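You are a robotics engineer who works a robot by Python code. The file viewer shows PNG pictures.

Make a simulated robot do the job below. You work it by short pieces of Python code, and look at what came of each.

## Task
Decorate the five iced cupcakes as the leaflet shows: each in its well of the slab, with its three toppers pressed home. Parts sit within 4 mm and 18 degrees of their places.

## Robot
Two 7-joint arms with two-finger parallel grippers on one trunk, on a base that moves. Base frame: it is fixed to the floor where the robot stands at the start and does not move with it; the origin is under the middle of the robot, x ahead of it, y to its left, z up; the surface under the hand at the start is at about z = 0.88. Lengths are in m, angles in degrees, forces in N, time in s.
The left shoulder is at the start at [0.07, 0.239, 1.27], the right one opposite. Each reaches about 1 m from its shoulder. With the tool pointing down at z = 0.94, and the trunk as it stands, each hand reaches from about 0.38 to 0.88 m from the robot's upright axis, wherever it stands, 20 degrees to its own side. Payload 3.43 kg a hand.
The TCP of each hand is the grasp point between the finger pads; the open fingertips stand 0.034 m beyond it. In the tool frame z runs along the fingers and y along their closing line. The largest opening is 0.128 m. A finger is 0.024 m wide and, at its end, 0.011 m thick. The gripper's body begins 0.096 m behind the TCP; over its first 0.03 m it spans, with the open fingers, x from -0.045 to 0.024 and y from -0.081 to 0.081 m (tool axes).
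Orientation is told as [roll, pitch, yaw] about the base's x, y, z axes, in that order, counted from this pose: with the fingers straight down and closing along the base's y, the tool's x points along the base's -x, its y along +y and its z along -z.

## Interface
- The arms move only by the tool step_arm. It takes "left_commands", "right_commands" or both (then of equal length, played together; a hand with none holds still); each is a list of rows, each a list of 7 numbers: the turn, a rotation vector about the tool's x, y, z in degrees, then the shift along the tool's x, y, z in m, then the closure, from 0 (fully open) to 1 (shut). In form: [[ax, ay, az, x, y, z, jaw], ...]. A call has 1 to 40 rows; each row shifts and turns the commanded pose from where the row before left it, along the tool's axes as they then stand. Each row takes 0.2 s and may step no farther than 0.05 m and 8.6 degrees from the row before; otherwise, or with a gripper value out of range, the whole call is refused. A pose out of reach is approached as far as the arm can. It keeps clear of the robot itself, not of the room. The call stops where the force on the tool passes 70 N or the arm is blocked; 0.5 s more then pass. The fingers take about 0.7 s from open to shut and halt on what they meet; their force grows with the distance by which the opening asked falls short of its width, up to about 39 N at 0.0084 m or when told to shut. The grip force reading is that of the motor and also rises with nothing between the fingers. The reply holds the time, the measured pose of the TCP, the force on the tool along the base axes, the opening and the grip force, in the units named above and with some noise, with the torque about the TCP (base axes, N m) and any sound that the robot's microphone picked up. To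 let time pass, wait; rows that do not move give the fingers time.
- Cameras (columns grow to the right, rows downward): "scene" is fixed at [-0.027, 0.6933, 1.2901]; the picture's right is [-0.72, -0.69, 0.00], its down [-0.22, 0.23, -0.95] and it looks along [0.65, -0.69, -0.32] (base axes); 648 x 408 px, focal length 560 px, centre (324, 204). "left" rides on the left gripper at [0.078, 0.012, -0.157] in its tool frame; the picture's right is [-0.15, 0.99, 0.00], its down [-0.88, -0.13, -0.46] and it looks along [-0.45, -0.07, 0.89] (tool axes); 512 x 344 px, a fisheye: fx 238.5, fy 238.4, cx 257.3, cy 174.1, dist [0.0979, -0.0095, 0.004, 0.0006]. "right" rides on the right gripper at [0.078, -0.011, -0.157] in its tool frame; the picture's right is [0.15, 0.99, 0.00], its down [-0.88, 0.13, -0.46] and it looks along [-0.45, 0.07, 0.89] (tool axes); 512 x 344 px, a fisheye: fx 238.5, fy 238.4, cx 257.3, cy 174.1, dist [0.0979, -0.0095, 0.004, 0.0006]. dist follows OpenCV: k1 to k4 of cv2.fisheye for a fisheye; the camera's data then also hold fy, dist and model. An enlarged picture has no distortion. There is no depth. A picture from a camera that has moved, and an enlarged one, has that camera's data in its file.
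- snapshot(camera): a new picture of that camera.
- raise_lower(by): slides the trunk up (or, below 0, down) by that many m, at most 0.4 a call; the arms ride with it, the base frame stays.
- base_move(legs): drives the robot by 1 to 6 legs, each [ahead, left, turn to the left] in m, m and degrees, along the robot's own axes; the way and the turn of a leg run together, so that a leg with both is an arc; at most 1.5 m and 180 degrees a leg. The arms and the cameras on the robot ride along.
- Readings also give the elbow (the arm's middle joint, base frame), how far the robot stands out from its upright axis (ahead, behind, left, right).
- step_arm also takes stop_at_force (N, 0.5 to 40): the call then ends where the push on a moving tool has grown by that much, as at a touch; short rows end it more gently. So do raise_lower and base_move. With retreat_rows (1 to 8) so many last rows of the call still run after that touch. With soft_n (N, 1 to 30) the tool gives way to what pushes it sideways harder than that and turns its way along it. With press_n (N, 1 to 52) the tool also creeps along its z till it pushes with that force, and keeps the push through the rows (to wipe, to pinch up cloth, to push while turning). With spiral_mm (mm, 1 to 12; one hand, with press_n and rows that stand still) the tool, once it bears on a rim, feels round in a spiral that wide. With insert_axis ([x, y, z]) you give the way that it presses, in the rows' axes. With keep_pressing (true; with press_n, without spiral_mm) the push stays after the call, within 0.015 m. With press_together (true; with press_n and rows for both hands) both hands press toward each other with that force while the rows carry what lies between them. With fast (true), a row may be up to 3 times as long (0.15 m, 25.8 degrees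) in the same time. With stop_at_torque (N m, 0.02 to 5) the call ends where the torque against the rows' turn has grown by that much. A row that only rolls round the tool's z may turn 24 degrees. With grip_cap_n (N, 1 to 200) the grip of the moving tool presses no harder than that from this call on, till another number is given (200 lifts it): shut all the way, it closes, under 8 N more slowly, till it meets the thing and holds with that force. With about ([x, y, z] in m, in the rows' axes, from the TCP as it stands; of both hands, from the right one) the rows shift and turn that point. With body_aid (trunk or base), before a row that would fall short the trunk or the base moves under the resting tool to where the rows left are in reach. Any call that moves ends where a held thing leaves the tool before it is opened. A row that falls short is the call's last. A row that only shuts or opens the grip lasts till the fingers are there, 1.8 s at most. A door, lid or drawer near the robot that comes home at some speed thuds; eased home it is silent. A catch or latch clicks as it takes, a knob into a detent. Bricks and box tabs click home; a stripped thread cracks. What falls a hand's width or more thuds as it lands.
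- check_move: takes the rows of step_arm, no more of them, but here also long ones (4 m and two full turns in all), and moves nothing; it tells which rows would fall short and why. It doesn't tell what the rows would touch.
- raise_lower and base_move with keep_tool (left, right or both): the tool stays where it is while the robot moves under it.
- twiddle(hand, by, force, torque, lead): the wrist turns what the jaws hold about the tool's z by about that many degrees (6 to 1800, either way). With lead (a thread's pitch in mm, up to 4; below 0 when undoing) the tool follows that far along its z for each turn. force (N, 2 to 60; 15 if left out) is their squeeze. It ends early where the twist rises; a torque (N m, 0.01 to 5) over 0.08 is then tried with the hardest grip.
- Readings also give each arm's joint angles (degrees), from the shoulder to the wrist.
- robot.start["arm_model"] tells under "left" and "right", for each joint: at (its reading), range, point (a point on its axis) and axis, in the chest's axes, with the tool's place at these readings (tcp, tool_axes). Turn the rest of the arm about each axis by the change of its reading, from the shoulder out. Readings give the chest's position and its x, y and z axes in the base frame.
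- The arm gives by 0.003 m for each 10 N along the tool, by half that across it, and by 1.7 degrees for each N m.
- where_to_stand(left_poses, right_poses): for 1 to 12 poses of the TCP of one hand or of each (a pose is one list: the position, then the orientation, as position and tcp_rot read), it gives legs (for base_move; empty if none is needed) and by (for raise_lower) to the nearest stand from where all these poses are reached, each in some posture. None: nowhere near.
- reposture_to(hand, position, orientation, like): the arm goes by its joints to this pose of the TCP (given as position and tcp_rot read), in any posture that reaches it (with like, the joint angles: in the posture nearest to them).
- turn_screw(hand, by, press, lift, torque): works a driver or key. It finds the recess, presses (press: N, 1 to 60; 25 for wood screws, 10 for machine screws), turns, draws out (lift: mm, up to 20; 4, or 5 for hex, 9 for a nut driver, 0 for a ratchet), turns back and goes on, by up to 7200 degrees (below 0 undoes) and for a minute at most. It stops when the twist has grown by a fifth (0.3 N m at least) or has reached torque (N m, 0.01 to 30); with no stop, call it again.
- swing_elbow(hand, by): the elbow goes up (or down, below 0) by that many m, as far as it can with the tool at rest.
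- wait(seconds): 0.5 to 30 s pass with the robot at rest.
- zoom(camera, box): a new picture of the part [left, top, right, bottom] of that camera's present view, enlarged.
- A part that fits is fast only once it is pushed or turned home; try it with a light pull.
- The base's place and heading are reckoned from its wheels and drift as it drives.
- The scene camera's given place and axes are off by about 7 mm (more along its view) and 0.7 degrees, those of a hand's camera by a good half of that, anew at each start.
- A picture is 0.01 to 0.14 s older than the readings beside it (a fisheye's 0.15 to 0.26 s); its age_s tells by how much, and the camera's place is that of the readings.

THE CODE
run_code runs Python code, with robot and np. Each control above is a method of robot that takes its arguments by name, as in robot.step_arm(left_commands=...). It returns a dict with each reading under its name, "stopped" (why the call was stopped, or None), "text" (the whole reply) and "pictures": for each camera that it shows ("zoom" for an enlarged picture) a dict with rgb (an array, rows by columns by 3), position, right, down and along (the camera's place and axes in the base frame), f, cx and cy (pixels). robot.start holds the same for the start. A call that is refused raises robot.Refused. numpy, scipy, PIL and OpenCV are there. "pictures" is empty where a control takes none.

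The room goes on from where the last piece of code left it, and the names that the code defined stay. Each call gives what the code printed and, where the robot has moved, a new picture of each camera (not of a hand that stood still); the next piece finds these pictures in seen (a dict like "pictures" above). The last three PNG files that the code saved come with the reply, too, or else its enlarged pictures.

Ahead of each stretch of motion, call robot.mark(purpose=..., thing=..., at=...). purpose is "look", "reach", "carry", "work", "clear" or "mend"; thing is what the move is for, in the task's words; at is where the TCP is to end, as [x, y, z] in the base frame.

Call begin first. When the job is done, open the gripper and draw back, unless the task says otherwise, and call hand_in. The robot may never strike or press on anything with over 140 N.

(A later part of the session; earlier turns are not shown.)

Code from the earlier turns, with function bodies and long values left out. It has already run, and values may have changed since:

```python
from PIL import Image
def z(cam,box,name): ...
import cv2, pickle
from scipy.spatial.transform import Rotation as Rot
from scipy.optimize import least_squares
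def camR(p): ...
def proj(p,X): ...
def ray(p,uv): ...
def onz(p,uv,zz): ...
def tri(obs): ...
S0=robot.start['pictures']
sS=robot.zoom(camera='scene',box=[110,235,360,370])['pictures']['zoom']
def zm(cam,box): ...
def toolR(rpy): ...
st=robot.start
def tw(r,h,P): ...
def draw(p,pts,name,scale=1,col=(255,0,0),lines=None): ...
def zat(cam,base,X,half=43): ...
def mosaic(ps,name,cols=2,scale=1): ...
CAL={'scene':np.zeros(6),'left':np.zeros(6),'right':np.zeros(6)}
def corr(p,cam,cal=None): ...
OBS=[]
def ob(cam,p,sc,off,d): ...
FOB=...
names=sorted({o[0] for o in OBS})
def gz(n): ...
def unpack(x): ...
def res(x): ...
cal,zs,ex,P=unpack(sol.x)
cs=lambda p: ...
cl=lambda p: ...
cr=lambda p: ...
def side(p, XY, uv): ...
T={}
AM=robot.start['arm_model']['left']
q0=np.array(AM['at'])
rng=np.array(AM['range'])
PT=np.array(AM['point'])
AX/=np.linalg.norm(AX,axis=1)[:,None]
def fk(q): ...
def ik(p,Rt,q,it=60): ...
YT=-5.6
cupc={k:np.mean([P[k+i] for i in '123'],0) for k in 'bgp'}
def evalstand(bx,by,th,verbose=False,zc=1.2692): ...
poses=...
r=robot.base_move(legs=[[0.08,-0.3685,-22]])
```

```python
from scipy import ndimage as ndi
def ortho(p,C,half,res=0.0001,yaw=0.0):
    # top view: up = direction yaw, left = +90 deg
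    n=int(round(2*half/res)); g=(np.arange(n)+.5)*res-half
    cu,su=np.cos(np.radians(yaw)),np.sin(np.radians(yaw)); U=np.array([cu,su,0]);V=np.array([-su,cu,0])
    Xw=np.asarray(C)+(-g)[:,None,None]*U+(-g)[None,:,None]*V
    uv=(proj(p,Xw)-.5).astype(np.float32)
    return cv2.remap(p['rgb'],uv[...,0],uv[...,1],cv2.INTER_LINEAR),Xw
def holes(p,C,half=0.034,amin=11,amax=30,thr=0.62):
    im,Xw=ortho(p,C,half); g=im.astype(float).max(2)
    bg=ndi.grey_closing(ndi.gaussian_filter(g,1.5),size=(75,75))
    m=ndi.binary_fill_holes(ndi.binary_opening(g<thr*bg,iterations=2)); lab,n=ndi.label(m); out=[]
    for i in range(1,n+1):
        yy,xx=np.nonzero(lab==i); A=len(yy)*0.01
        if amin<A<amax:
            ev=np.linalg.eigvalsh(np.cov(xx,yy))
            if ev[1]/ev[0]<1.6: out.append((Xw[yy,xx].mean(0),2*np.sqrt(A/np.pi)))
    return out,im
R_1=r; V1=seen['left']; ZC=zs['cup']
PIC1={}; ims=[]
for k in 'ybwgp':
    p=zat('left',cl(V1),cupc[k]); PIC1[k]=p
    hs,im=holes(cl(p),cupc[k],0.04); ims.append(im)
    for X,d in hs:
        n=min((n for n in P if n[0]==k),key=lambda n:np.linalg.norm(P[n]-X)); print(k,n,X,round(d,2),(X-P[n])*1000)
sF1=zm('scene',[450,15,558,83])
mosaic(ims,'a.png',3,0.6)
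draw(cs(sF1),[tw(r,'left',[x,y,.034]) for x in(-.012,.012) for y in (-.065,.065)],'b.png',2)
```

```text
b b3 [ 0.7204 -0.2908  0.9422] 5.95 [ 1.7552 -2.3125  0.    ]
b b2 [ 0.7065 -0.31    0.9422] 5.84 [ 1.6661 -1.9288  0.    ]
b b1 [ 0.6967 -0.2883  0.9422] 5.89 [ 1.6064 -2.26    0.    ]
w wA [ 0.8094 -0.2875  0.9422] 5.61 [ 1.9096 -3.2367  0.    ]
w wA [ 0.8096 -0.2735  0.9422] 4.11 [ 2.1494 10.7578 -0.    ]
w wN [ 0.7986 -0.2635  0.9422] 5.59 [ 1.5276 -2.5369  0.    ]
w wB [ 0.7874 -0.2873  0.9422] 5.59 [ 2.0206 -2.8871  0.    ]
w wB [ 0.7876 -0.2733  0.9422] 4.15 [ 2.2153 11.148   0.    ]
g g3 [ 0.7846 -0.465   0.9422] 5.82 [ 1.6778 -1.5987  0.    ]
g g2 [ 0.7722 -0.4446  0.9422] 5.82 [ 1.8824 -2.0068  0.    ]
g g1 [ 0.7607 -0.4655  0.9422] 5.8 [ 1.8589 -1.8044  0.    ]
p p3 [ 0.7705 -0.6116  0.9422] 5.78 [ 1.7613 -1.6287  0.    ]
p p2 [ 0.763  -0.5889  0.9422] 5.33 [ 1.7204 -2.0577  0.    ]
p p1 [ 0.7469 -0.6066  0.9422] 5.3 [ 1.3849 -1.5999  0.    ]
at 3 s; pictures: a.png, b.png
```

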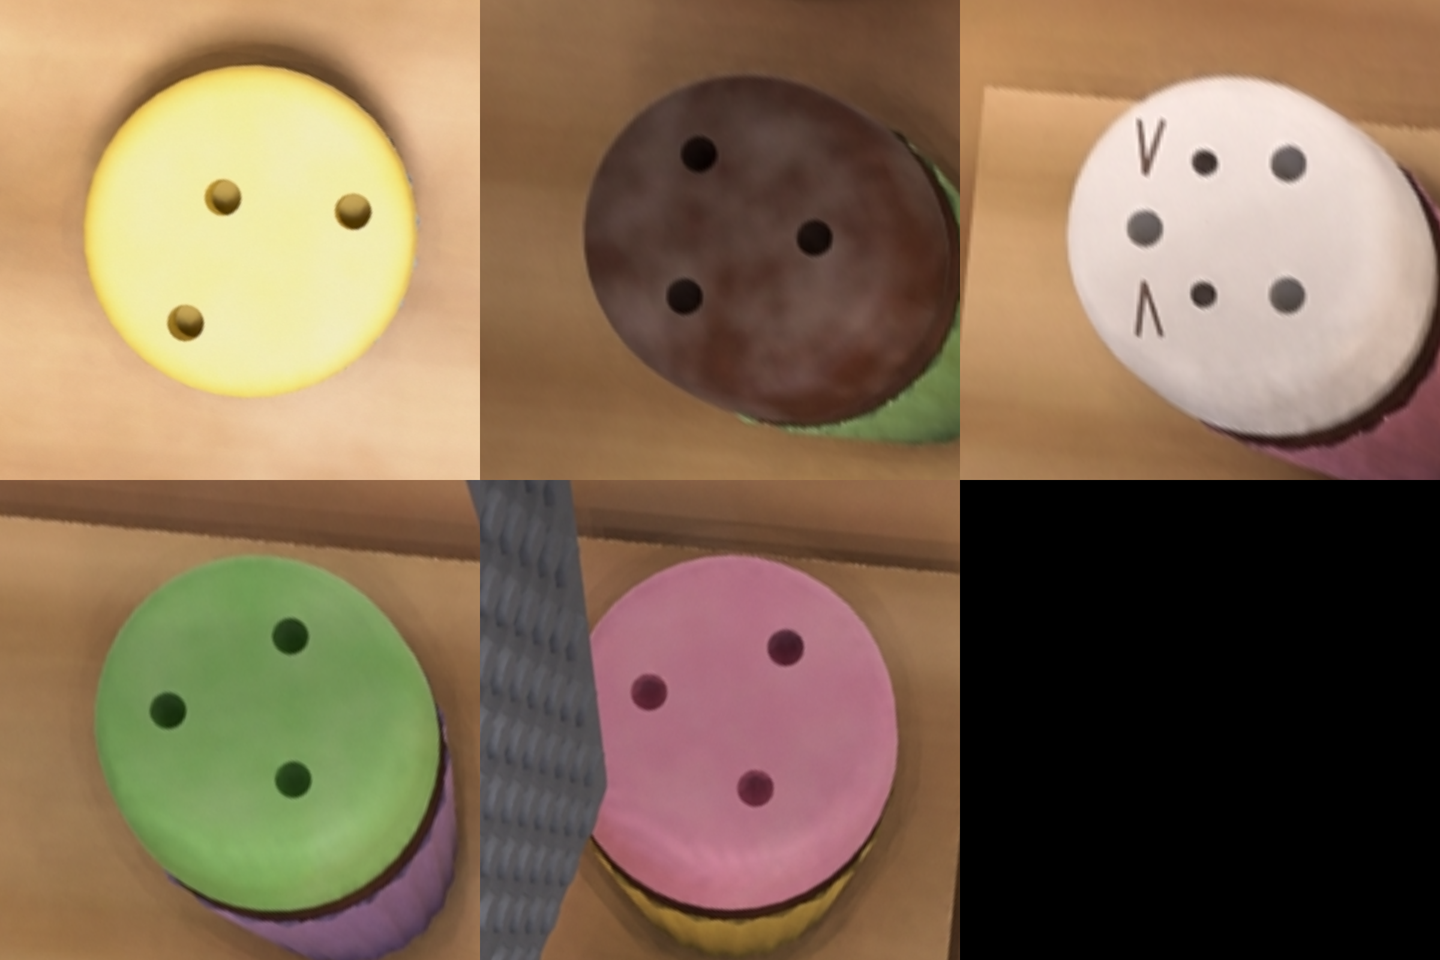

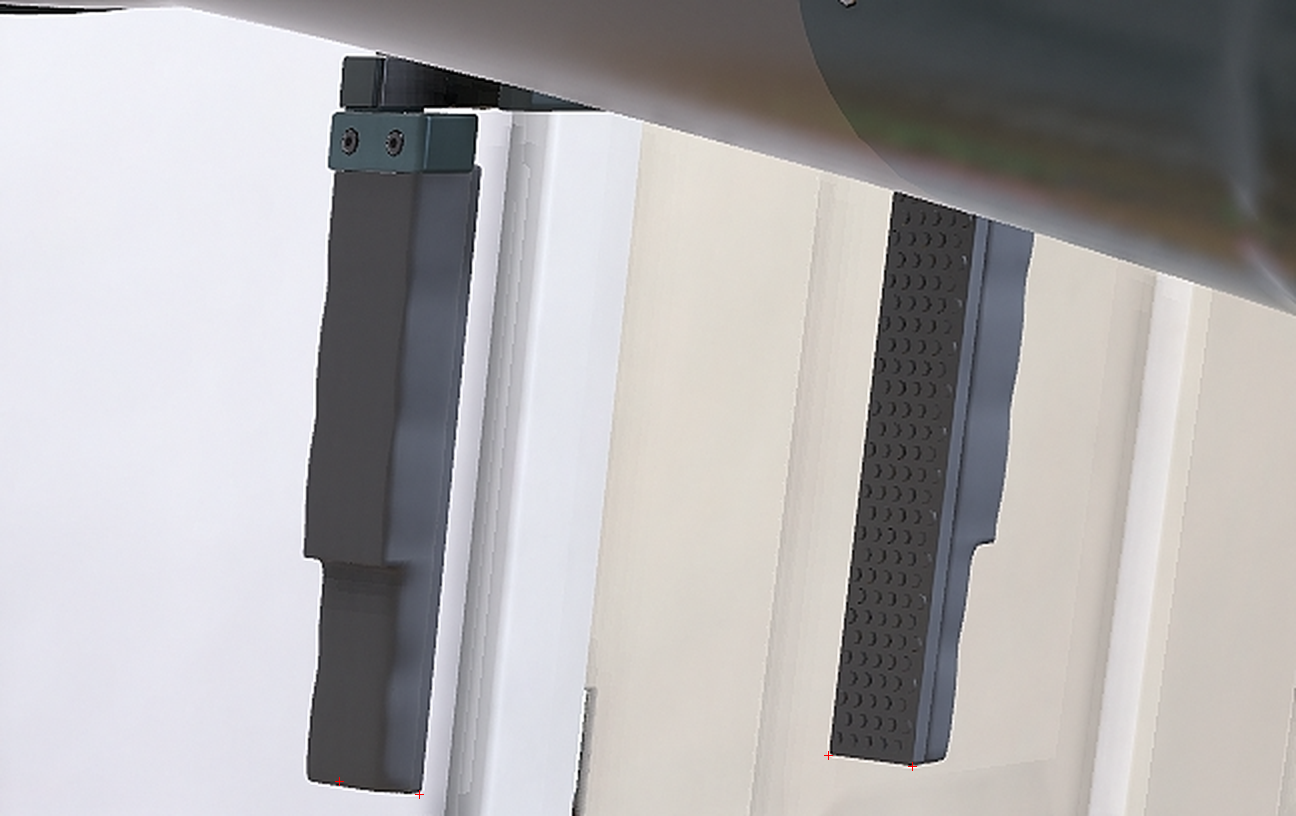

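```python
def holes2(p,C,pred,rad=0.003,win=0.004):
    out=[]
    n=45; yy,xx=np.mgrid[-n:n+1,-n:n+1]*0.0001; rr=np.hypot(xx,yy)
    Ko=((rr>rad+.0001)&(rr<rad+.0008)).astype(np.float32); Ki=((rr<rad-.0001)&(rr>rad-.0008)).astype(np.float32)
    K=Ko/Ko.sum()-Ki/Ki.sum()
    for X in pred:
        im,Xw=ortho(p,np.r_[X[:2],C[2]],win+0.005); g=np.log(im.astype(np.float32).sum(2)+20)
        sc_=ndi.gaussian_filter(cv2.filter2D(g,-1,K),1.0); sc_[:50]=-9;sc_[-50:]=-9;sc_[:,:50]=-9;sc_[:,-50:]=-9
        i,j=np.unravel_index(sc_.argmax(),sc_.shape); out.append((Xw[i,j],float(sc_[i,j])))
    return out
HN={'y':['y1','y2','y3'],'b':['b1','b2','b3'],'g':['g1','g2','g3'],'p':['p1','p2','p3'],'w':['wA','wN','wB']}
OB2=[]  # after the drive: (name,pic,uv,stop id)
Q={}
for k in 'ybwgp':
    p=PIC1[k]
    for n,(X,sc_) in zip(HN[k],holes2(cl(p),cupc[k],[P[n]+[.0017,-.002,0] for n in HN[k]])):
        OB2.append((n,p,proj(cl(p),X),1)); Q[n]=X; print(n,X,round(sc_,2),(X-P[n])*1000)
def cupframe(k,H):
    H=np.array(H)
    if k in 'bgp':
        c=H.mean(0); a=np.angle(np.mean(np.exp(3j*np.arctan2(H[:,1]-c[1],H[:,0]-c[0]))))/3
        return c,np.degrees(a)       # direction of one hole, mod 120
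    m=(H[0]+H[2])/2; c=(m+H[1])/2; d=H[0]-H[2]; b=m-H[1]; nrm=np.array([-d[1],d[0]]); nrm*=np.sign(nrm@b[:2])
    return c,np.degrees(np.arctan2(nrm[1],nrm[0]))  # 'back' direction
for k in 'ybwgp': print(k,cupframe(k,[Q[n] for n in HN[k]]))

LAST=r; CMD=None
def pose_now(): return np.array(LAST['left_position']),toolR(LAST['left_tcp_rot'])
def J(gap): return float(np.clip(1-gap/0.128,0,1))
JAW=0.0
def mkrows(p0,R0,poses):
    rows=[]
    for p,R,j in poses:
        rows.append([*np.degrees(Rot.from_matrix(R0.T@R).as_rotvec()),*(R0.T@(p-p0)),float(j)]); p0,R0=p,R
    return [[float(x) for x in row] for row in rows]
def path(pts,rad=0.05):
    pts=[np.asarray(p,float) for p in pts]; out=[pts[0]]
    for a,b,c in zip(pts,pts[1:],pts[2:]):
        r1=min(rad,np.linalg.norm(b-a)*(0.5 if a is not pts[0] else 0.6)); r2=min(rad,np.linalg.norm(c-b)*(0.5 if c is not pts[-1] else 0.6))
        A=b+(a-b)/np.linalg.norm(a-b)*r1; B=b+(c-b)/np.linalg.norm(c-b)*r2
        out+=[(1-t)**2*A+2*t*(1-t)*b+t*t*B for t in np.linspace(0,1,20)]
    out.append(pts[-1]); out=np.array(out); s=np.r_[0,np.cumsum(np.linalg.norm(np.diff(out,axis=0),axis=1))]
    return out,s
YAW=-21.8
def plan(pts,yaw,gap=None,vmax=0.046,acc=0.016,turn=(0,1),jaww=(0.1,0.8),start=None,rad=0.05,tilt=None):
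    p0,R0=start or CMD or pose_now()
    pp,s=path([p0]+list(pts),rad); L=s[-1]
    y0=np.degrees(np.arctan2(-R0[1,0],-R0[0,0])); y0+=360*round((YAW-y0)/360)
    e0=Rot.from_matrix(toolR([0,0,y0]).T@R0).as_rotvec()
    j1=JAW if gap is None else J(gap)
    for n in range(1,41):
        k=np.arange(n); w=np.minimum(np.minimum(k+1,n-k)*acc,vmax)
        if w.sum()<L: continue
        f=np.cumsum(w)/w.sum()
        g=np.clip((f-turn[0])/(turn[1]-turn[0]),0,1)
        if np.abs(np.diff(np.r_[0,g])).max()*abs(yaw-y0)<=8.3: break
    else: raise ValueError('too long')
    h=np.clip((f-jaww[0])/(jaww[1]-jaww[0]),0,1)
    poses=[(np.array([np.interp(fi*L,s,pp[:,i]) for i in range(3)]),toolR([0,0,y0+gi*(yaw-y0)])@Rot.from_rotvec(e0*(1-gi)).as_matrix(),JAW+hi*(j1-JAW)) for fi,gi,hi in zip(f,g,h)]
    return p0,R0,poses
def brief(r):
    print('t',r['t'],'pos',r['left_position'],'rot',r['left_tcp_rot'],'F',r['left_contact_force'],'gap',r['left_finger_gap'],'grip',r['left_grip_force'],'q',r['left_joint angles'],'stopped',r['stopped'])
    known=('t:','left_','right_','trunk','robot x','stands','chest')
    for l in r['text'].split('\n'):
        if not l.startswith(known) and 'pictures:' not in l: print('   >>',l)
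def run(p0,R0,poses,yaw=None,**kw):
    global LAST,CMD,JAW,YAW
    r=robot.step_arm(left_commands=mkrows(p0,R0,poses),**kw)
    LAST=r; JAW=poses[-1][2]
    CMD=(poses[-1][0],poses[-1][1]) if r['stopped'] is None and 'press_n' not in kw and 'soft_n' not in kw else None
    if yaw is not None: YAW=yaw
    brief(r); return r
def go(pts,yaw,gap=None,kw={},**k):
    p0,R0,poses=plan(pts,yaw,gap,**k)
    r=run(p0,R0,poses,yaw,**kw); print('   miss mm',(np.array(r['left_position'])-poses[-1][0])*1000,'rows',len(poses)); return r
cy,ay=cupframe('y',[Q[n] for n in HN['y']])
robot.mark(purpose='reach',thing='yellow cupcake',at=[float(cy[0]),float(cy[1]),0.951])
r=go([np.r_[cy[:2],1.06],np.r_[cy[:2],1.0]],-65,0.074,turn=(0,0.9))
```

```text
y1 [ 0.5227 -0.5639  0.9422] 0.68 [ 1.35 -1.15  0.  ]
y2 [ 0.5436 -0.5701  0.9422] 0.65 [ 1.35 -1.05  0.  ]
y3 [ 0.5413 -0.5918  0.9422] 0.78 [ 1.25 -0.95  0.  ]
b1 [ 0.6967 -0.2883  0.9422] 0.92 [ 1.65 -2.25  0.  ]
b2 [ 0.7066 -0.3099  0.9422] 0.95 [ 1.75 -1.85  0.  ]
b3 [ 0.7205 -0.2907  0.9422] 0.95 [ 1.85 -2.25  0.  ]
wA [ 0.8094 -0.2875  0.9422] 0.63 [ 1.95 -3.25  0.  ]
wN [ 0.7986 -0.2635  0.9422] 0.59 [ 1.55 -2.45  0.  ]
wB [ 0.7875 -0.2872  0.9422] 0.6 [ 2.05 -2.85  0.  ]
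g1 [ 0.7608 -0.4654  0.9422] 0.84 [ 1.95 -1.75  0.  ]
g2 [ 0.7723 -0.4446  0.9422] 0.87 [ 1.95 -1.95  0.  ]
g3 [ 0.7847 -0.465   0.9422] 0.89 [ 1.75 -1.55  0.  ]
p1 [ 0.7471 -0.6065  0.9422] 0.55 [ 1.55 -1.55  0.  ]
p2 [ 0.7631 -0.5888  0.9422] 0.58 [ 1.85 -1.95  0.  ]
p3 [ 0.7705 -0.6115  0.9422] 0.74 [ 1.75 -1.55  0.  ]
y (array([ 0.5378, -0.574 ,  0.9422]), np.float64(-146.24224016268542))
b (array([ 0.7079, -0.2963,  0.9422]), np.float64(24.308187992098482))
w (array([ 0.7985, -0.2754,  0.9422]), np.float64(-90.61217860589267))
g (array([ 0.7726, -0.4583,  0.9422]), np.float64(-28.810053416023333))
p (array([ 0.7602, -0.6023,  0.9422]), np.float64(-41.92711879885813))
t 5.5 pos [0.536, -0.5757, 1.0004] rot [-0.2, -0.1, -65.0] F [-0.6, -0.4, 0.0] gap 0.0741 grip 0.1 q [84.6, 18.6, -87.9, 101.6, -95.0, 91.1, -140.4] stopped None
   >> left joints allow a turn about the tool's z of: [30.0, -310.0]
   miss mm [-1.825  -1.7477  0.4   ] rows 8
at 5 s; pictures: scene, left
```

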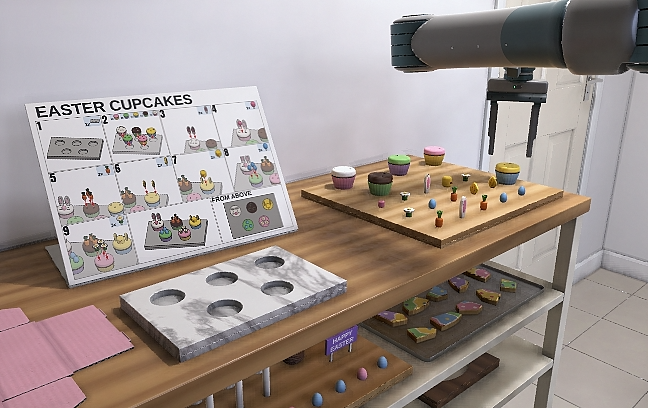

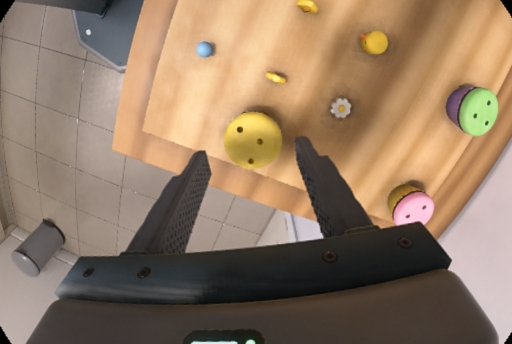

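```python
def snap():
    global LAST
    r=robot.snapshot(camera='left')
    if 'left_position' in r: LAST=r
    return r
for i in range(3):
    r=snap(); print({k:r[k] for k in r if k in('t','left_position','left_tcp_rot')}, r['pictures']['left']['position'])
V=r['pictures']['left']; ims=[]
for k in 'yg':
    c=np.mean([Q[n] for n in HN[k]],0); p=zat('left',cl(V),c); ims.append(ortho(cl(p),c,0.04)[0])
    for n,(X,sc_) in zip(HN[k],holes2(cl(p),c,[Q[n] for n in HN[k]])):
        OB2.append((n,p,proj(cl(p),X),2)); print(n,X,round(sc_,2),(X-Q[n])*1000)
mosaic(ims,'a.png',2,0.5)
R_2=LAST; g=R_2['left_finger_gap']/2+.001
pts=[tw(R_2,'left',[x,y,.034]) for x in(-.012,.012) for y in (-g,g)]
f3=zat('left',cl(V),tw(R_2,'left',[0,-g,.034])); f4=zat('left',cl(V),tw(R_2,'left',[0,g,.034]))
mosaic([draw(cl(f3),pts,None,1),draw(cl(f4),pts,None,1)],'b.png',2,1.5)
sF2=zat('scene',cs(S0['scene']),tw(R_2,'left',[0,0,.04]),54); draw(cs(sF2),pts,'c.png',2)
```

```text
{} [ 0.5153 -0.5008  1.1563]
{} [ 0.5153 -0.5008  1.1563]
{} [ 0.5153 -0.5008  1.1563]
y1 [ 0.5209 -0.5639  0.9422] 0.88 [-1.75 -0.05  0.  ]
y2 [ 0.5418 -0.57    0.9422] 0.32 [-1.85  0.05  0.  ]
y3 [ 0.5394 -0.5917  0.9422] 0.48 [-1.95  0.05  0.  ]
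g1 [ 0.7568 -0.4668  0.9422] 0.78 [-3.95 -1.35  0.  ]
g2 [ 0.7683 -0.4462  0.9422] 0.61 [-3.95 -1.65  0.  ]
g3 [ 0.7807 -0.4664  0.9422] 0.47 [-3.95 -1.45  0.  ]
at 5 s; pictures: a.png, b.png, c.png
```

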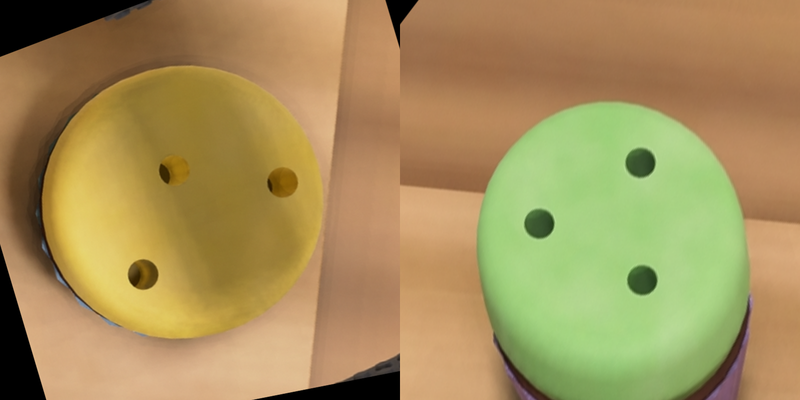

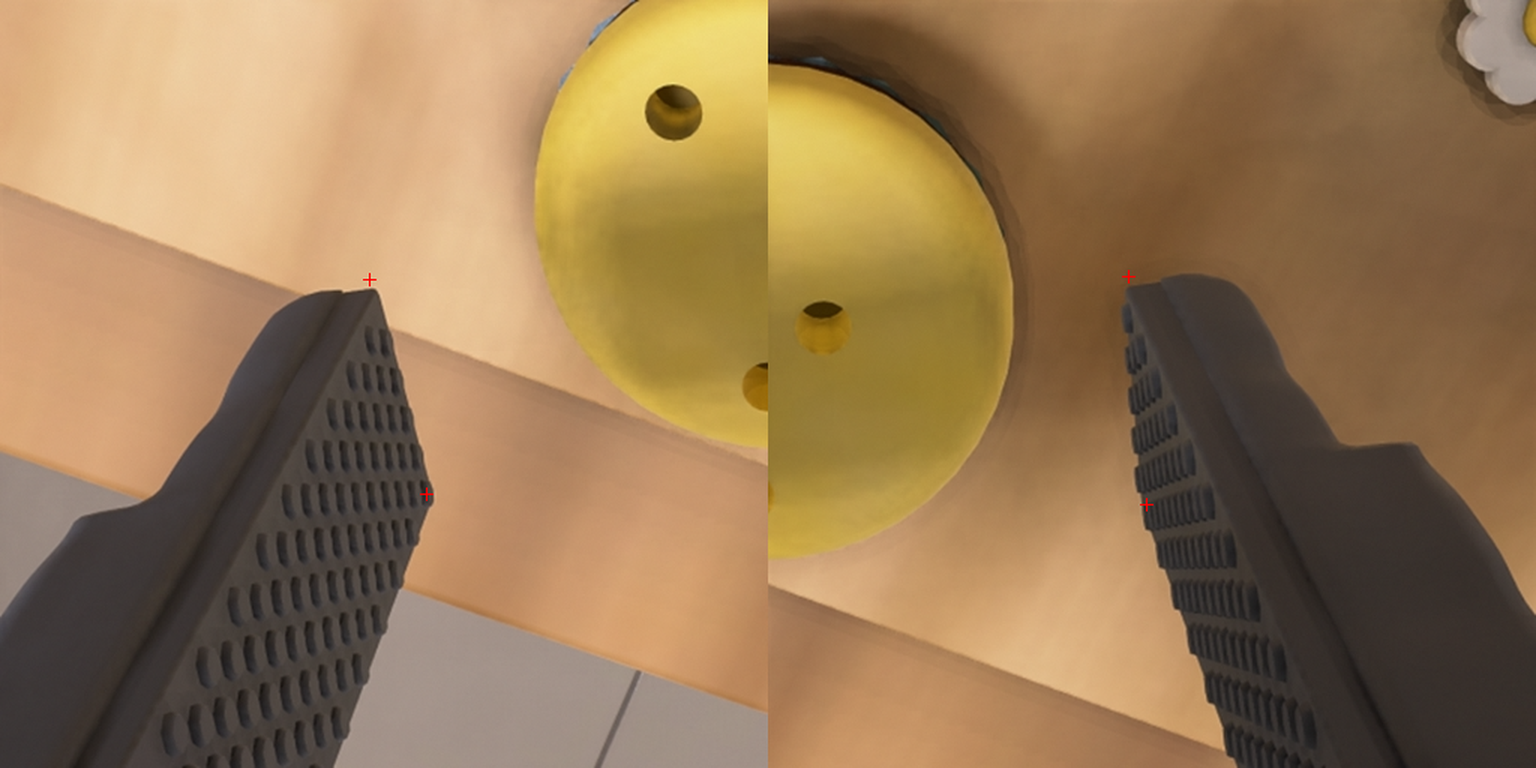

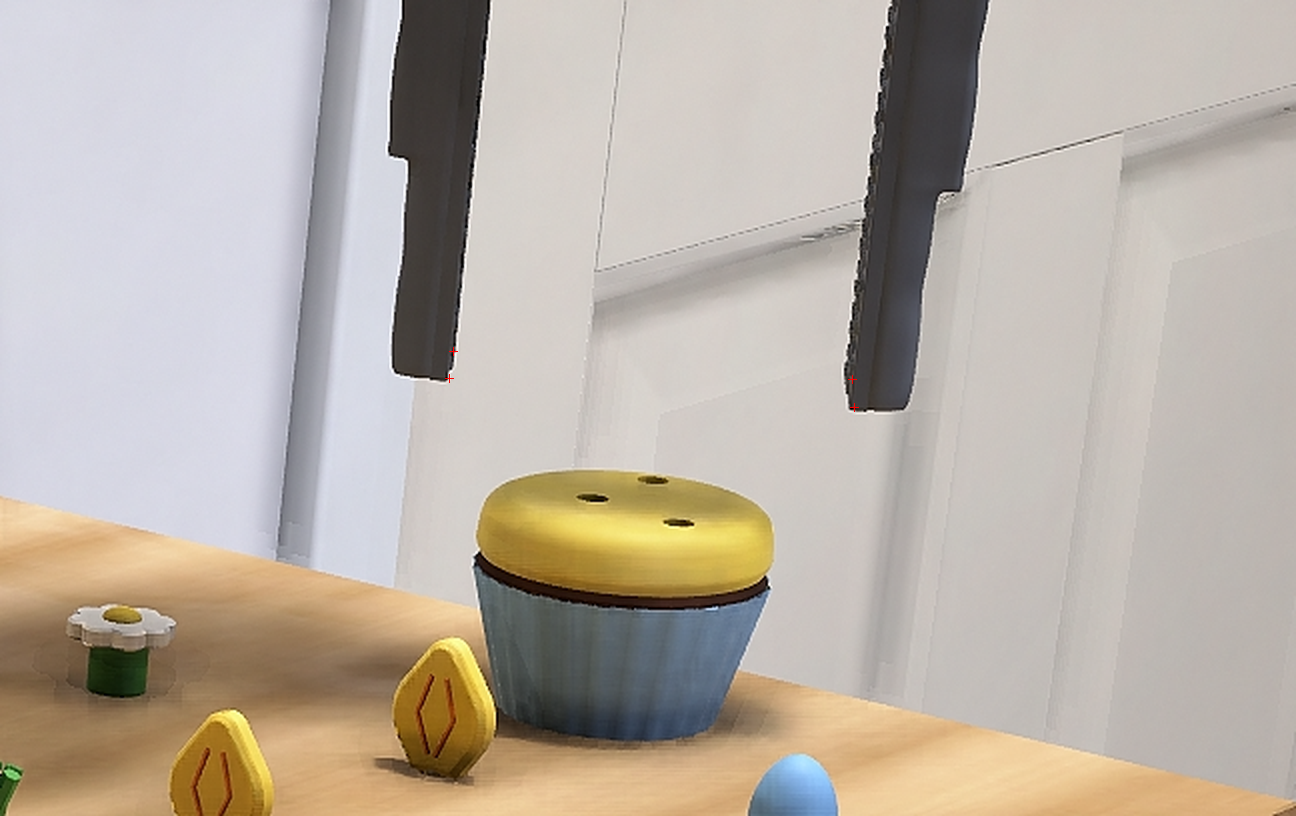

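```python
for rr,pp in [(st,S0['left']),(R_1,V1),(R_2,seen['left']),(R_2,V),(R_2,f3),(R_2,f4)]:
    Rt=toolR(rr['left_tcp_rot']); print(Rt.T@(pp['position']-rr['left_position']),(Rt.T@camR(pp)).T.ravel(),pp['age_s'],pp['position'])
print(r['text']); print(R_2['text'])
```

```text
[ 0.0775  0.0126 -0.1574] [-0.1482  0.989   0.0004 -0.8809 -0.1318 -0.4546 -0.4496 -0.0678  0.8907] 0.226 [ 0.5808 -0.0182  1.3231]
[ 0.076   0.0105 -0.1571] [-0.1456  0.9893  0.0011 -0.8803 -0.1291 -0.4565 -0.4515 -0.0674  0.8897] 0.233 [ 0.5424 -0.6103  1.3227]
[ 0.0764  0.0123 -0.1561] [-0.1458  0.9893  0.0008 -0.881  -0.1295 -0.455  -0.45   -0.067   0.8905] 0.236 [ 0.5153 -0.5008  1.1563]
[ 0.0764  0.0123 -0.1561] [-0.1458  0.9893  0.0008 -0.881  -0.1295 -0.455  -0.45   -0.067   0.8905] 0.236 [ 0.5153 -0.5008  1.1563]
[ 0.0764  0.0123 -0.1561] [-0.1458  0.9893  0.0008 -0.881  -0.1295 -0.455  -0.45   -0.067   0.8905] 0.236 [ 0.5153 -0.5008  1.1563]
[ 0.0764  0.0123 -0.1561] [-0.1458  0.9893  0.0008 -0.881  -0.1295 -0.455  -0.45   -0.067   0.8905] 0.236 [ 0.5153 -0.5008  1.1563]
taken
t: 5.5
left_position: [0.536, -0.5757, 1.0004]
left_tcp_rot: [-0.2, -0.1, -65.0]
left_contact_force: [-0.6, -0.4, 0.0]
left_ft_torque: [0.0, 0.04, 0.02]
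left_finger_gap: 0.0741
left_grip_force: 0.1
left_joint angles: [84.6, 18.6, -87.9, 101.6, -95.0, 91.1, -140.4]
left_elbow: [0.5848, -0.2378, 1.2306]
right_position: [0.2037, -0.9487, 1.2155]
right_tcp_rot: [0.0, 0.1, -21.8]
right_contact_force: [0.1, 0.0, -0.2]
right_ft_torque: [-0.02, 0.0, 0.01]
right_finger_gap: 0.1282
right_grip_force: 0.0
right_joint angles: [4.1, 122.0, 3.6, 123.8, 121.2, -78.9, 30.5]
right_elbow: [-0.1324, -0.9678, 1.5024]
left joints allow a turn about the tool's z of: [30.0, -310.0]
trunk travel left (down, up): [-0.75, 0.19]
robot x, y, heading: [0.0085, -0.3782, -21.6]
stands out: [0.625, 0.299, 0.404, 0.692]
chest position: [0.0124, -0.3817, 1.2691]
chest axes: [[0.9283, -0.3719, -0.0033], [0.3719, 0.9283, 0.0014], [0.0025, -0.0026, 1.0]]
at 5 s; pictures: none, as the robot has not moved
```

```python
def orth(R):
    u,_,vt=np.linalg.svd(R); return u@vt
MR={'left':orth(np.array([[-0.1465,0.9892,0.0008],[-0.8807,-0.130,-0.4554],[-0.4504,-0.0674,0.8903]]).T),
    'right':orth(np.array([[0.1465,0.9892,-0.0008],[-0.8807,0.130,-0.4554],[-0.4504,0.0674,0.8903]]).T)}
MT={'left':np.array([.078,.012,-.157]),'right':np.array([.078,-.011,-.157])}
def toolpose(p,h='left'):
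    R=camR(p)@MR[h].T; return p['position']-R@MT[h],R
def rpy(R): return Rot.from_matrix(R@np.diag([-1.,1,-1])).as_euler('xyz',degrees=True)
for v in (S0['left'],V1,V): t_,R_=toolpose(v); print(t_,rpy(R_))
t_,R_=toolpose(S0['right'],'right'); print(t_,rpy(R_))
STOP={0:S0['left'],1:V1,2:V}
# finger observations: (cam,pic,uv,stop,sx,sy,gap)
FO=[(c,p,uv,0,sx,sy,.128) for c,h,p,uv,(sx,sy) in FOB]
FO+=[('left',f3,(376/1.5,289/1.5),2,1,-1,.074),('left',f4,(359/1.5,286/1.5),2,1,1,.074),
     ('scene',sF1,(830/2,755/2),1,-1,-1,.128),('scene',sF1,(912/2,765/2),1,1,-1,.128),('scene',sF1,(420/2,792/2),1,1,1,.128),
     ('scene',sF2,(449/2,380/2),2,1,1,.074),('scene',sF2,(852/2,410/2),2,1,-1,.074)]
def moved(p,d):  # small rigid move of a camera in the base frame about pivot
    q=dict(p); Rz=Rot.from_rotvec(d[3:6]).as_matrix(); piv=d[6:9]
    q['position']=piv+Rz@(p['position']-piv)+d[:3]; q['right'],q['down'],q['along']=(Rz@camR(p)).T; return q
ZG={n:gz(n) for n in names}; LM={n:P[n].copy() for n in names}; ZV=dict(zs)
DR=np.array([.0017,-.002,0.]); EX=np.array([0,.001,0.])
def BA(verbose=True,sp=0.0003,sr=0.0005):
    global DR,EX
    nm=sorted(LM); G=sorted(ZV); sid=sorted(STOP)
    x0=np.r_[CAL['scene'],CAL['left'],CAL['right'],DR,EX,[ZV[g] for g in G],np.zeros(6*len(sid)),np.concatenate([LM[n][:2] for n in nm])]
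    o1=24+len(G); o2=o1+6*len(sid)
    def un(x):
        z_=dict(zip(G,x[24:o1]))
        return {'scene':x[:6],'left':x[6:12],'right':x[12:18]},x[18:21],x[21:24],z_,{s_:x[o1+6*i:o1+6*i+6] for i,s_ in enumerate(sid)},{n:np.r_[x[o2+2*i:o2+2*i+2],z_[ZG[n]]] for i,n in enumerate(nm)}
    def f(x):
        cal,dr,ex,z_,sp_,L=un(x); D=np.r_[dr[:2],0,0,0,dr[2],0.6,-0.3,0]; cache={}
        def cam(c,p,s_):
            key=(id(p))
            if key not in cache:
                q=p
                if c=='left': q=moved(q,np.r_[sp_[s_],q['position']])
                if c!='scene' and s_==0: q=moved(q,D)
                cache[key]=corr(q,c,cal)
            return cache[key]
        r=[]
        for n,c,p,uv in OBS: r.append((proj(cam(c,p,0),L[n])-uv)/1.0)
        for n,p,uv,s_ in OB2: r.append((proj(cam('left',p,s_),L[n])-uv)/0.7)
        for c,p,uv,s_,sx,sy,gap in FO:
            X=np.array([sx*(.012+ex[0]),sy*(gap/2+ex[1]),.034+ex[2]])
            if c=='scene':
                q=moved(STOP[s_],np.r_[sp_[s_],STOP[s_]['position']])
                if s_==0: q=moved(q,D)
                t_,R_=toolpose(q); r.append((proj(cam(c,p,0),t_+R_@X)-uv)/1.0)
            else:
                t_,R_=toolpose(p,c); r.append((proj(corr(p,c,cal),t_+R_@X)-uv)/1.2)
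        n_=sum(len(a) for a in r)
        for c,(a_,b_) in dict(scene=(.01,.014),left=(.004,.006),right=(.004,.006)).items(): r+=[cal[c][:3]/a_,cal[c][3:]/b_]
        r+=[(ex-[0,.001,0])/0.0003,dr/[.004,.004,.005]]
        for s_ in sid: r+=[sp_[s_][:3]/sp,sp_[s_][3:]/sr]
        return np.concatenate(r)
    sol=least_squares(f,x0,loss='soft_l1',x_scale=0.001,max_nfev=12)
    cal,DR,EX,z_,sp_,L=un(sol.x); CAL.update(cal); ZV.update(z_); LM.update(L)
    if verbose:
        print({k:(v[:3]*1000,np.degrees(v[3:])) for k,v in cal.items()},'\n',{k:round(v,4) for k,v in z_.items()},'drift',DR*1000,'ex',EX*1000,'rms',np.sqrt(np.mean(sol.fun**2)))
        for s_ in sid: print(s_,sp_[s_][:3]*1000,np.degrees(sp_[s_][3:]))
    return sol
sol=BA()
print(sol.fun[2*len(OBS):2*len(OBS)+2*len(OB2)].round(1)); print(sol.fun[2*len(OBS)+2*len(OB2):][:2*len(FO)].round(1))
for k in 'ybwgp': print(k,cupframe(k,[LM[n] for n in HN[k]]))
for n in ['W1','W2','W3','W4','W5']: print(n,LM[n])
```

```text
[ 0.6584 -0.0299  1.1659] [ 0.1285  0.1462 -0.003 ]
[ 0.6104 -0.6501  1.1656] [  0.0756   0.0345 -21.7496]
[ 0.537  -0.577   0.9994] [ -0.1945  -0.0722 -64.9627]
[ 0.3928 -0.4593  1.2143] [0.0664 0.0368 0.0659]
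{'scene': (array([ 6.372 ,  1.088 , 11.9494]), array([-0.3691,  0.8537,  0.0081])), 'left': (array([ 3.864 , -2.4343,  2.9389]), array([-0.1436,  0.1298,  0.0964])), 'right': (array([ 1.9924, -1.8306,  6.6399]), array([-0.0239,  0.3217, -0.2133]))} 
 {'board': np.float64(0.8972), 'cup': np.float64(0.9421), 'd': np.float64(0.9136), 'e': np.float64(0.9076), 'slab': np.float64(0.8998)} drift [ 0.2916  0.2637 -0.554 ] ex [-0.1449  1.2094  0.2356] rms 0.879247879204956
0 [-0.2704 -0.6232 -0.3399] [-0.009  -0.0017 -0.0229]
1 [-1.1505  0.3477 -0.2106] [0.0122 0.0461 0.0294]
2 [-0.196   1.4307  0.9681] [ 0.019  -0.0131  0.0355]
[ 0.2 -0.1  0.7  0.2 -0.2 -0.3  0.3  0.3 -0.4  0.2  0.1 -0.1  1.5 -0.8  0.3  0.1  0.6 -0.6 -1.6 -0.2 -1.9  0.  -1.5  0.1 -0.1 -0.3 -0.  -0.8 -0.3 -0.6 -1.5
  0.3 -0.8  0.4 -1.3  0.2 -0.2 -0.3 -0.3 -0.8 -0.3 -0.9]
[ 0.8  0.   0.6  0.3  0.1  0.3 -0.3 -0.  -3.1 -0.5 -3.2  2.5 -3.4 -0.5 -3.2 -0.4 -1.   1.3 -1.1  0.7 -1.6  0.5 -0.6 -0.3  0.1  1.   0.9  0.2  1.4  0.9  0.8
  1.3 -2.7 -0.8 -1.1 -1.2]
y (array([ 0.5364, -0.5729,  0.9421]), np.float64(-146.29951919567358))
b (array([ 0.7064, -0.2944,  0.9421]), np.float64(24.23151832740283))
w (array([ 0.797 , -0.2731,  0.9421]), np.float64(-89.74188163308803))
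g (array([ 0.771 , -0.4571,  0.9421]), np.float64(-28.697142656870767))
p (array([ 0.7589, -0.6009,  0.9421]), np.float64(-41.77375035246377))
W1 [0.6233 0.3085 0.8998]
W2 [0.6148 0.219  0.8998]
W3 [0.6061 0.1292 0.8998]
W4 [0.5397 0.2718 0.8998]
W5 [0.5308 0.1819 0.8998]
at 5 s; pictures: none, as the robot has not moved
```

```python
def fixcam(p,rd,h='left'):
    Rt=toolR(rd[h+'_tcp_rot']); 
    p['position']=np.array(rd[h+'_position'])+Rt@MT[h]; p['right'],p['down'],p['along']=(Rt@MR[h]).T; return p
RD={0:st,1:R_1,2:R_2}
for n,c,p,uv in OBS:
    if c!='scene': fixcam(p,st,c)
for n,p,uv,s_ in OB2: fixcam(p,RD[s_])
for c,p,uv,s_,*_ in FO:
    if c!='scene': fixcam(p,RD[s_],c)
for s_ in STOP: fixcam(STOP[s_],RD[s_])
sol=BA(sp=0.0004,sr=0.001)
print(sol.fun[2*len(OBS):2*len(OBS)+2*len(OB2)].round(1)); print(sol.fun[2*len(OBS)+2*len(OB2):][:2*len(FO)].round(1))
for k in 'ybwgp': print(k,cupframe(k,[LM[n] for n in HN[k]]))
for n in ['W1','W2','W3','W4','W5']: print(n,LM[n])
```

```text
{'scene': (array([ 5.7681,  1.2085, 11.9845]), array([-0.3592,  0.8853,  0.034 ])), 'left': (array([ 3.8797, -2.2151,  3.0546]), array([-0.1206,  0.1326,  0.1234])), 'right': (array([ 1.3614, -1.9635,  6.7224]), array([-0.1045,  0.33  , -0.3139]))} 
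 {'board': np.float64(0.8973), 'cup': np.float64(0.9421), 'd': np.float64(0.9136), 'e': np.float64(0.9077), 'slab': np.float64(0.8999)} drift [ 0.4047 -0.0406 -0.6986] ex [-0.1997  1.1442 -0.0344] rms 0.5868882647059093
0 [-0.3885  0.0766  0.0076] [ 0.0227 -0.0131 -0.1305]
1 [ 0.0205 -1.4134 -0.0695] [-0.0545  0.0531  0.0115]
2 [ 0.1114  0.4352 -0.0663] [ 0.0326 -0.0379  0.0855]
[-0.1  0.1  0.2  0.  -0.3  0.   0.3 -0.2 -0.4 -0.2  0.2 -0.5  0.5  0.3  0.3  0.3  0.2  0.1 -0.6 -0.3 -0.7 -0.1 -0.5  0.1 -0.1 -0.  -0.  -0.1 -0.2 -0.1  0.2
  0.  -0.1  0.3  0.3  0.1  0.3 -0.   0.3 -0.3 -0.1 -0.3]
[ 0.4  0.2  0.2  0.2  0.1  0.1 -0.3 -0.5  0.4 -1.3 -0.1  1.3 -0.  -0.  -0.1 -0.3 -0.3  0.9 -0.5  0.3 -0.7  0.  -0.8 -0.3 -0.2  0.9  0.8 -0.3  1.   0.3  0.5
  0.9 -2.1 -1.1 -0.8 -1.5]
y (array([ 0.536 , -0.5726,  0.9421]), np.float64(-146.31428642687717))
b (array([ 0.7062, -0.2945,  0.9421]), np.float64(24.152834257326848))
w (array([ 0.7972, -0.2736,  0.9421]), np.float64(-90.43083200840066))
g (array([ 0.7708, -0.457 ,  0.9421]), np.float64(-28.840027590491502))
p (array([ 0.7585, -0.601 ,  0.9421]), np.float64(-41.95577961651633))
W1 [0.6235 0.3086 0.8999]
W2 [0.615  0.2191 0.8999]
W3 [0.6062 0.1292 0.8999]
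W4 [0.5398 0.2718 0.8999]
W5 [0.5309 0.182  0.8999]
at 5 s; pictures: none, as the robot has not moved
```

```python
def startpose():
    p,R=pose_now()
    if CMD is not None: R=CMD[1]@Rot.from_rotvec(0.4*Rot.from_matrix(CMD[1].T@R).as_rotvec()).as_matrix()
    return p,R
def grasp(X,yaw,cap,gap=None,vmax=0.03):
    p0,R0,poses=plan([X],yaw,gap,vmax=vmax,acc=0.012,start=startpose())
    poses+=[poses[-1],(poses[-1][0],poses[-1][1],1.0)]
    return run(p0,R0,poses,yaw,grip_cap_n=cap)
r=grasp(np.array([0.5359,-0.5730,0.951]),-65,20)
def hand():  # present hand picture with the pose from the readings
    return fixcam(robot.snapshot(camera='left')['pictures']['left'],LAST)
def hz(X,half=43,V=None):
    V=V or hand(); return fixcam(zat('left',cl(V),X,half),LAST)
def sz(X,half=54): return zat('scene',cs(S0['scene']),X,half)
def totool(X): 
    p,R=pose_now(); return (np.asarray(X)-p)@R
p=hz(np.array([.536,-.573,.942]),50)
H=[X for X,_ in holes2(cl(p),[0,0,ZV['cup']],[LM[n] for n in HN['y']])]
c,a=cupframe('y',H); print(c,a,totool(c)*1000)
mosaic([p,sz([.536,-.573,.93])],'a.png')
```

```text
t 8.9 pos [0.5379, -0.5727, 0.9509] rot [-0.1, 0.2, -65.0] F [0.5, -1.2, -0.3] gap 0.0559 grip 17.7 q [81.0, 18.8, -90.4, 100.6, -99.0, 88.3, -141.2] stopped None
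   >> left joints allow a turn about the tool's z of: [30.0, -320.0]
[ 0.5372 -0.5713  0.9421] -146.26730108192237 [ 1.5425 -0.0267  8.8195]
at 9 s; pictures: scene, left, a.png
```

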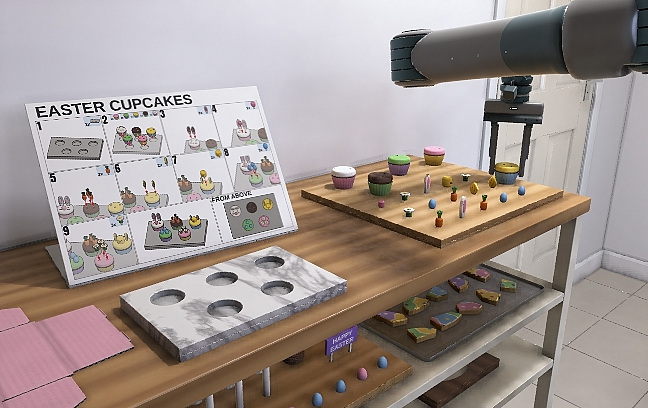

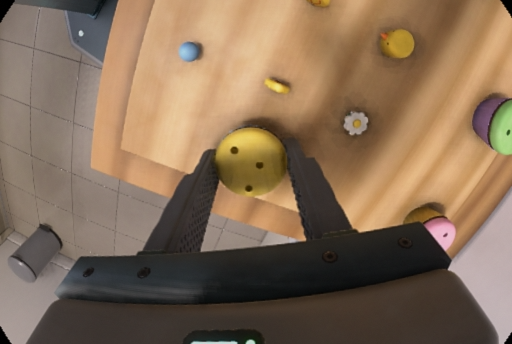

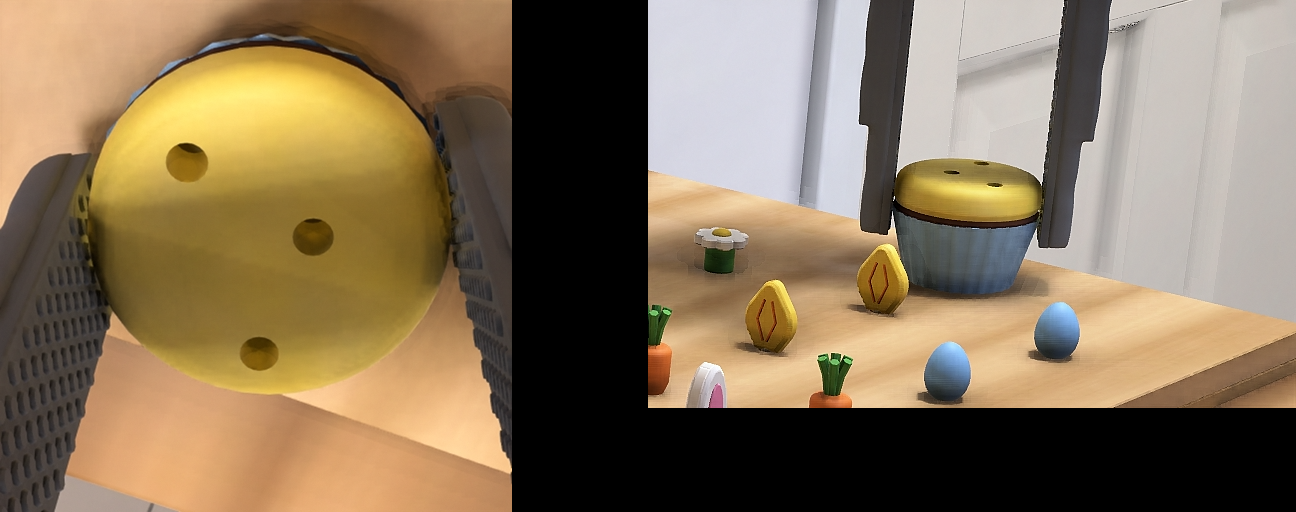

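```python
CMD=(np.array([0.5378,-0.5726,0.9508]),toolR([-0.05,0.1,-65.0]))
def upd(kp=0.35,kr=0.3):
    global CMD
    p,R=pose_now()
    if CMD is None: CMD=(p,R); return
    CMD=(CMD[0]+kp*(p-CMD[0]),CMD[1]@Rot.from_rotvec(kr*Rot.from_matrix(CMD[1].T@R).as_rotvec()).as_matrix())
def go(pts,yaw,gap=None,kw={},still=2,**k):
    p0,R0,poses=plan(pts,yaw,gap,**k); poses+=[poses[-1]]*still
    r=run(p0,R0,poses,yaw,**kw); print('   miss mm',(np.array(r['left_position'])-poses[-1][0])*1000,'rows',len(poses)); upd(); return r
def tcp_for(X,off,yaw):  # TCP xy so that the held point (tool xy offset) is over X
    return np.asarray(X)[:2]-(toolR([0,0,yaw])@np.r_[off[:2],0])[:2]
def wellfit(p,C,rs=np.arange(.0245,.0268,.0002),win=0.004):
    im,Xw=ortho(p,C,0.034,0.0002); g=ndi.gaussian_filter(im.astype(np.float32).mean(2),1.0)
    gy,gx=np.gradient(g); n=g.shape[0]; c0=(n-1)/2; th=np.linspace(0,2*np.pi,180,endpoint=False); best=(0,)
    d=np.arange(-win,win+1e-9,.0002)/.0002; DX,DY=np.meshgrid(d,d)
    for r_ in rs:
        xs=c0+DX[...,None]+r_/.0002*np.cos(th); ys=c0+DY[...,None]+r_/.0002*np.sin(th)
        v=np.abs(ndi.map_coordinates(gx,[ys,xs],order=1)*np.cos(th)+ndi.map_coordinates(gy,[ys,xs],order=1)*np.sin(th))
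        sc_=np.sqrt(v).mean(-1); i,j=np.unravel_index(sc_.argmax(),sc_.shape)
        if sc_[i,j]>best[0]: best=(sc_[i,j],DX[i,j],DY[i,j],r_)
    X=np.asarray(C)+[-best[2]*.0002,-best[1]*.0002,0]
    im=np.ascontiguousarray(im); cv2.circle(im,(int((c0+best[1])*16),int((c0+best[2])*16)),int(best[3]/.0002*16),(255,0,0),1,cv2.LINE_AA,4)
    return X,best[3],best[0],im
off=totool(c); yaw=-65+(YT-a); xy=tcp_for(LM['W3'],off,yaw); print(yaw,xy)
robot.mark(purpose='carry',thing='yellow cupcake',at=[float(xy[0]),float(xy[1]),0.943])
r=go([np.r_[CMD[0][:2],1.04],np.r_[xy,1.03],np.r_[xy,0.967]],yaw,turn=(0.06,0.94))
V=hand(); ims=[]; WP={}
for n in ['W1','W2','W4','W5']:
    uv=proj(cl(V),LM[n])
    if 30<uv[0]<482 and 30<uv[1]<230:
        p=hz(LM[n],45,V); X,rr,sc_,im=wellfit(cl(p),LM[n]); ims.append(im); WP[n]=(p,X); print(n,(X-LM[n])*1000,rr,sc_)
mosaic(ims,'a.png',4)
p=sz(LM['W3']+[0,0,.02]); Image.fromarray(p['rgb']).save('b.png')
```

```text
75.66730108192237 [0.6066 0.1307]
t 14.5 pos [0.6054, 0.1316, 0.9679] rot [0.1, -0.1, 75.5] F [0.2, 0.7, -1.6] gap 0.0559 grip 17.9 q [76.2, 99.5, -88.3, 100.6, -90.1, 77.9, -81.4] stopped None
   >> left joints allow a turn about the tool's z of: [90.0, -250.0]
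   miss mm [-1.1736  0.8789  0.9   ] rows 24
W2 [ 2.  -2.6  0. ] 0.0245 3.3356958295925305
W4 [ 2.4 -2.6  0. ] 0.0245 1.959920682240394
W5 [ 2.2 -2.2  0. ] 0.0245 3.725564050387906
at 14 s; pictures: scene, left, a.png, b.png
```

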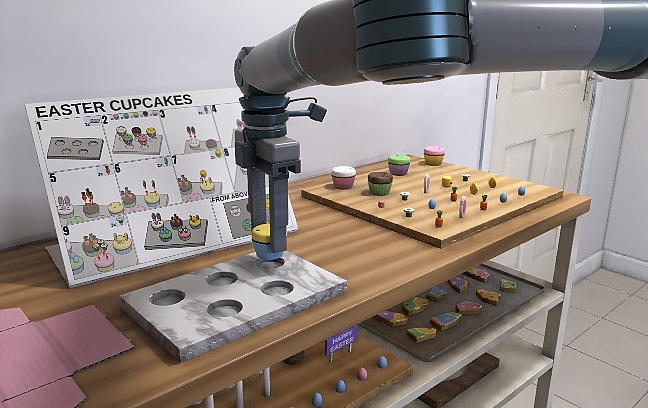

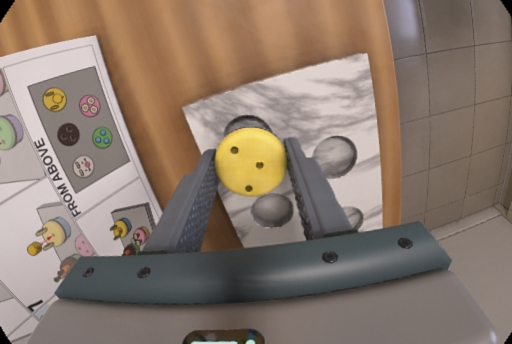

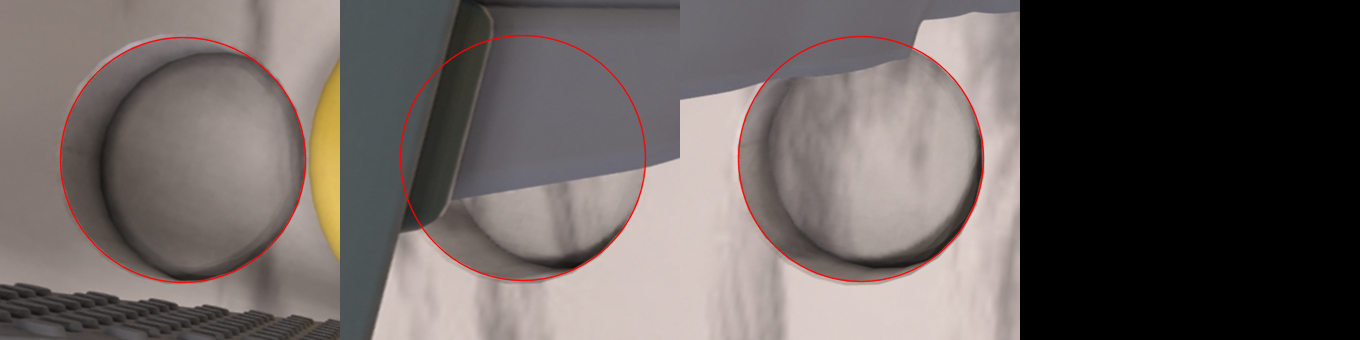

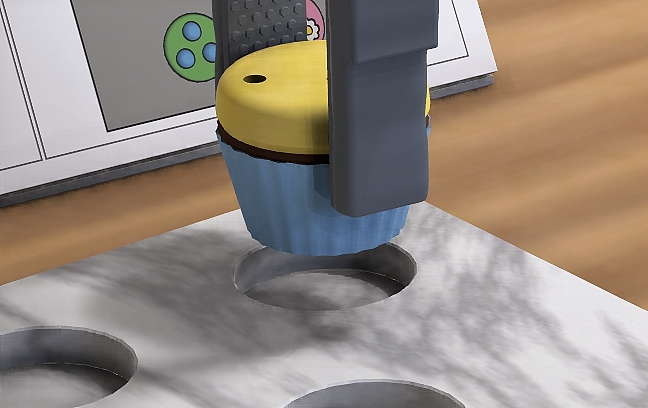

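```python
R_3=LAST; STOP[3]=V; RD[3]=LAST
g=LAST['left_finger_gap']/2
pts=[tw(LAST,'left',[x,y,.034]) for x in(-.012,.012) for y in (-g-.001,g+.001,g+.011)]
sF3=p
pa=hz(LM['S2'],43,V); pb=hz(LM['S3'],43,V)
mosaic([draw(cl(pa),[LM['S2']],None),draw(cl(pb),[LM['S3']],None)],'a.png',2)
draw(cs(sF3),pts+[LM['S2'],LM['W3']],'b.png',2)
X,rr,sc_,im=wellfit(cl(hz(LM['W3'],50,V)),LM['W3'],rs=[.0245]); print((X-LM['W3'])*1000)
ims=[im]
sW={}
for n in ['W1','W3','W4','W5','W2']:
    X,rr,sc_,im=wellfit(cs(sS),LM[n],rs=np.arange(.0238,.0256,.0002)); print(n,(X-LM[n])*1000,rr); ims.append(im)
mosaic(ims,'c.png',3)
```

```text
[ 1.6 -2.2  0. ]
W1 [0.2 0.  0. ] 0.024399999999999998
W3 [0.  0.6 0. ] 0.0242
W4 [0. 0. 0.] 0.024399999999999998
W5 [0.2 0.4 0. ] 0.024399999999999998
W2 [0. 0. 0.] 0.024399999999999998
at 14 s; pictures: a.png, b.png, c.png
```

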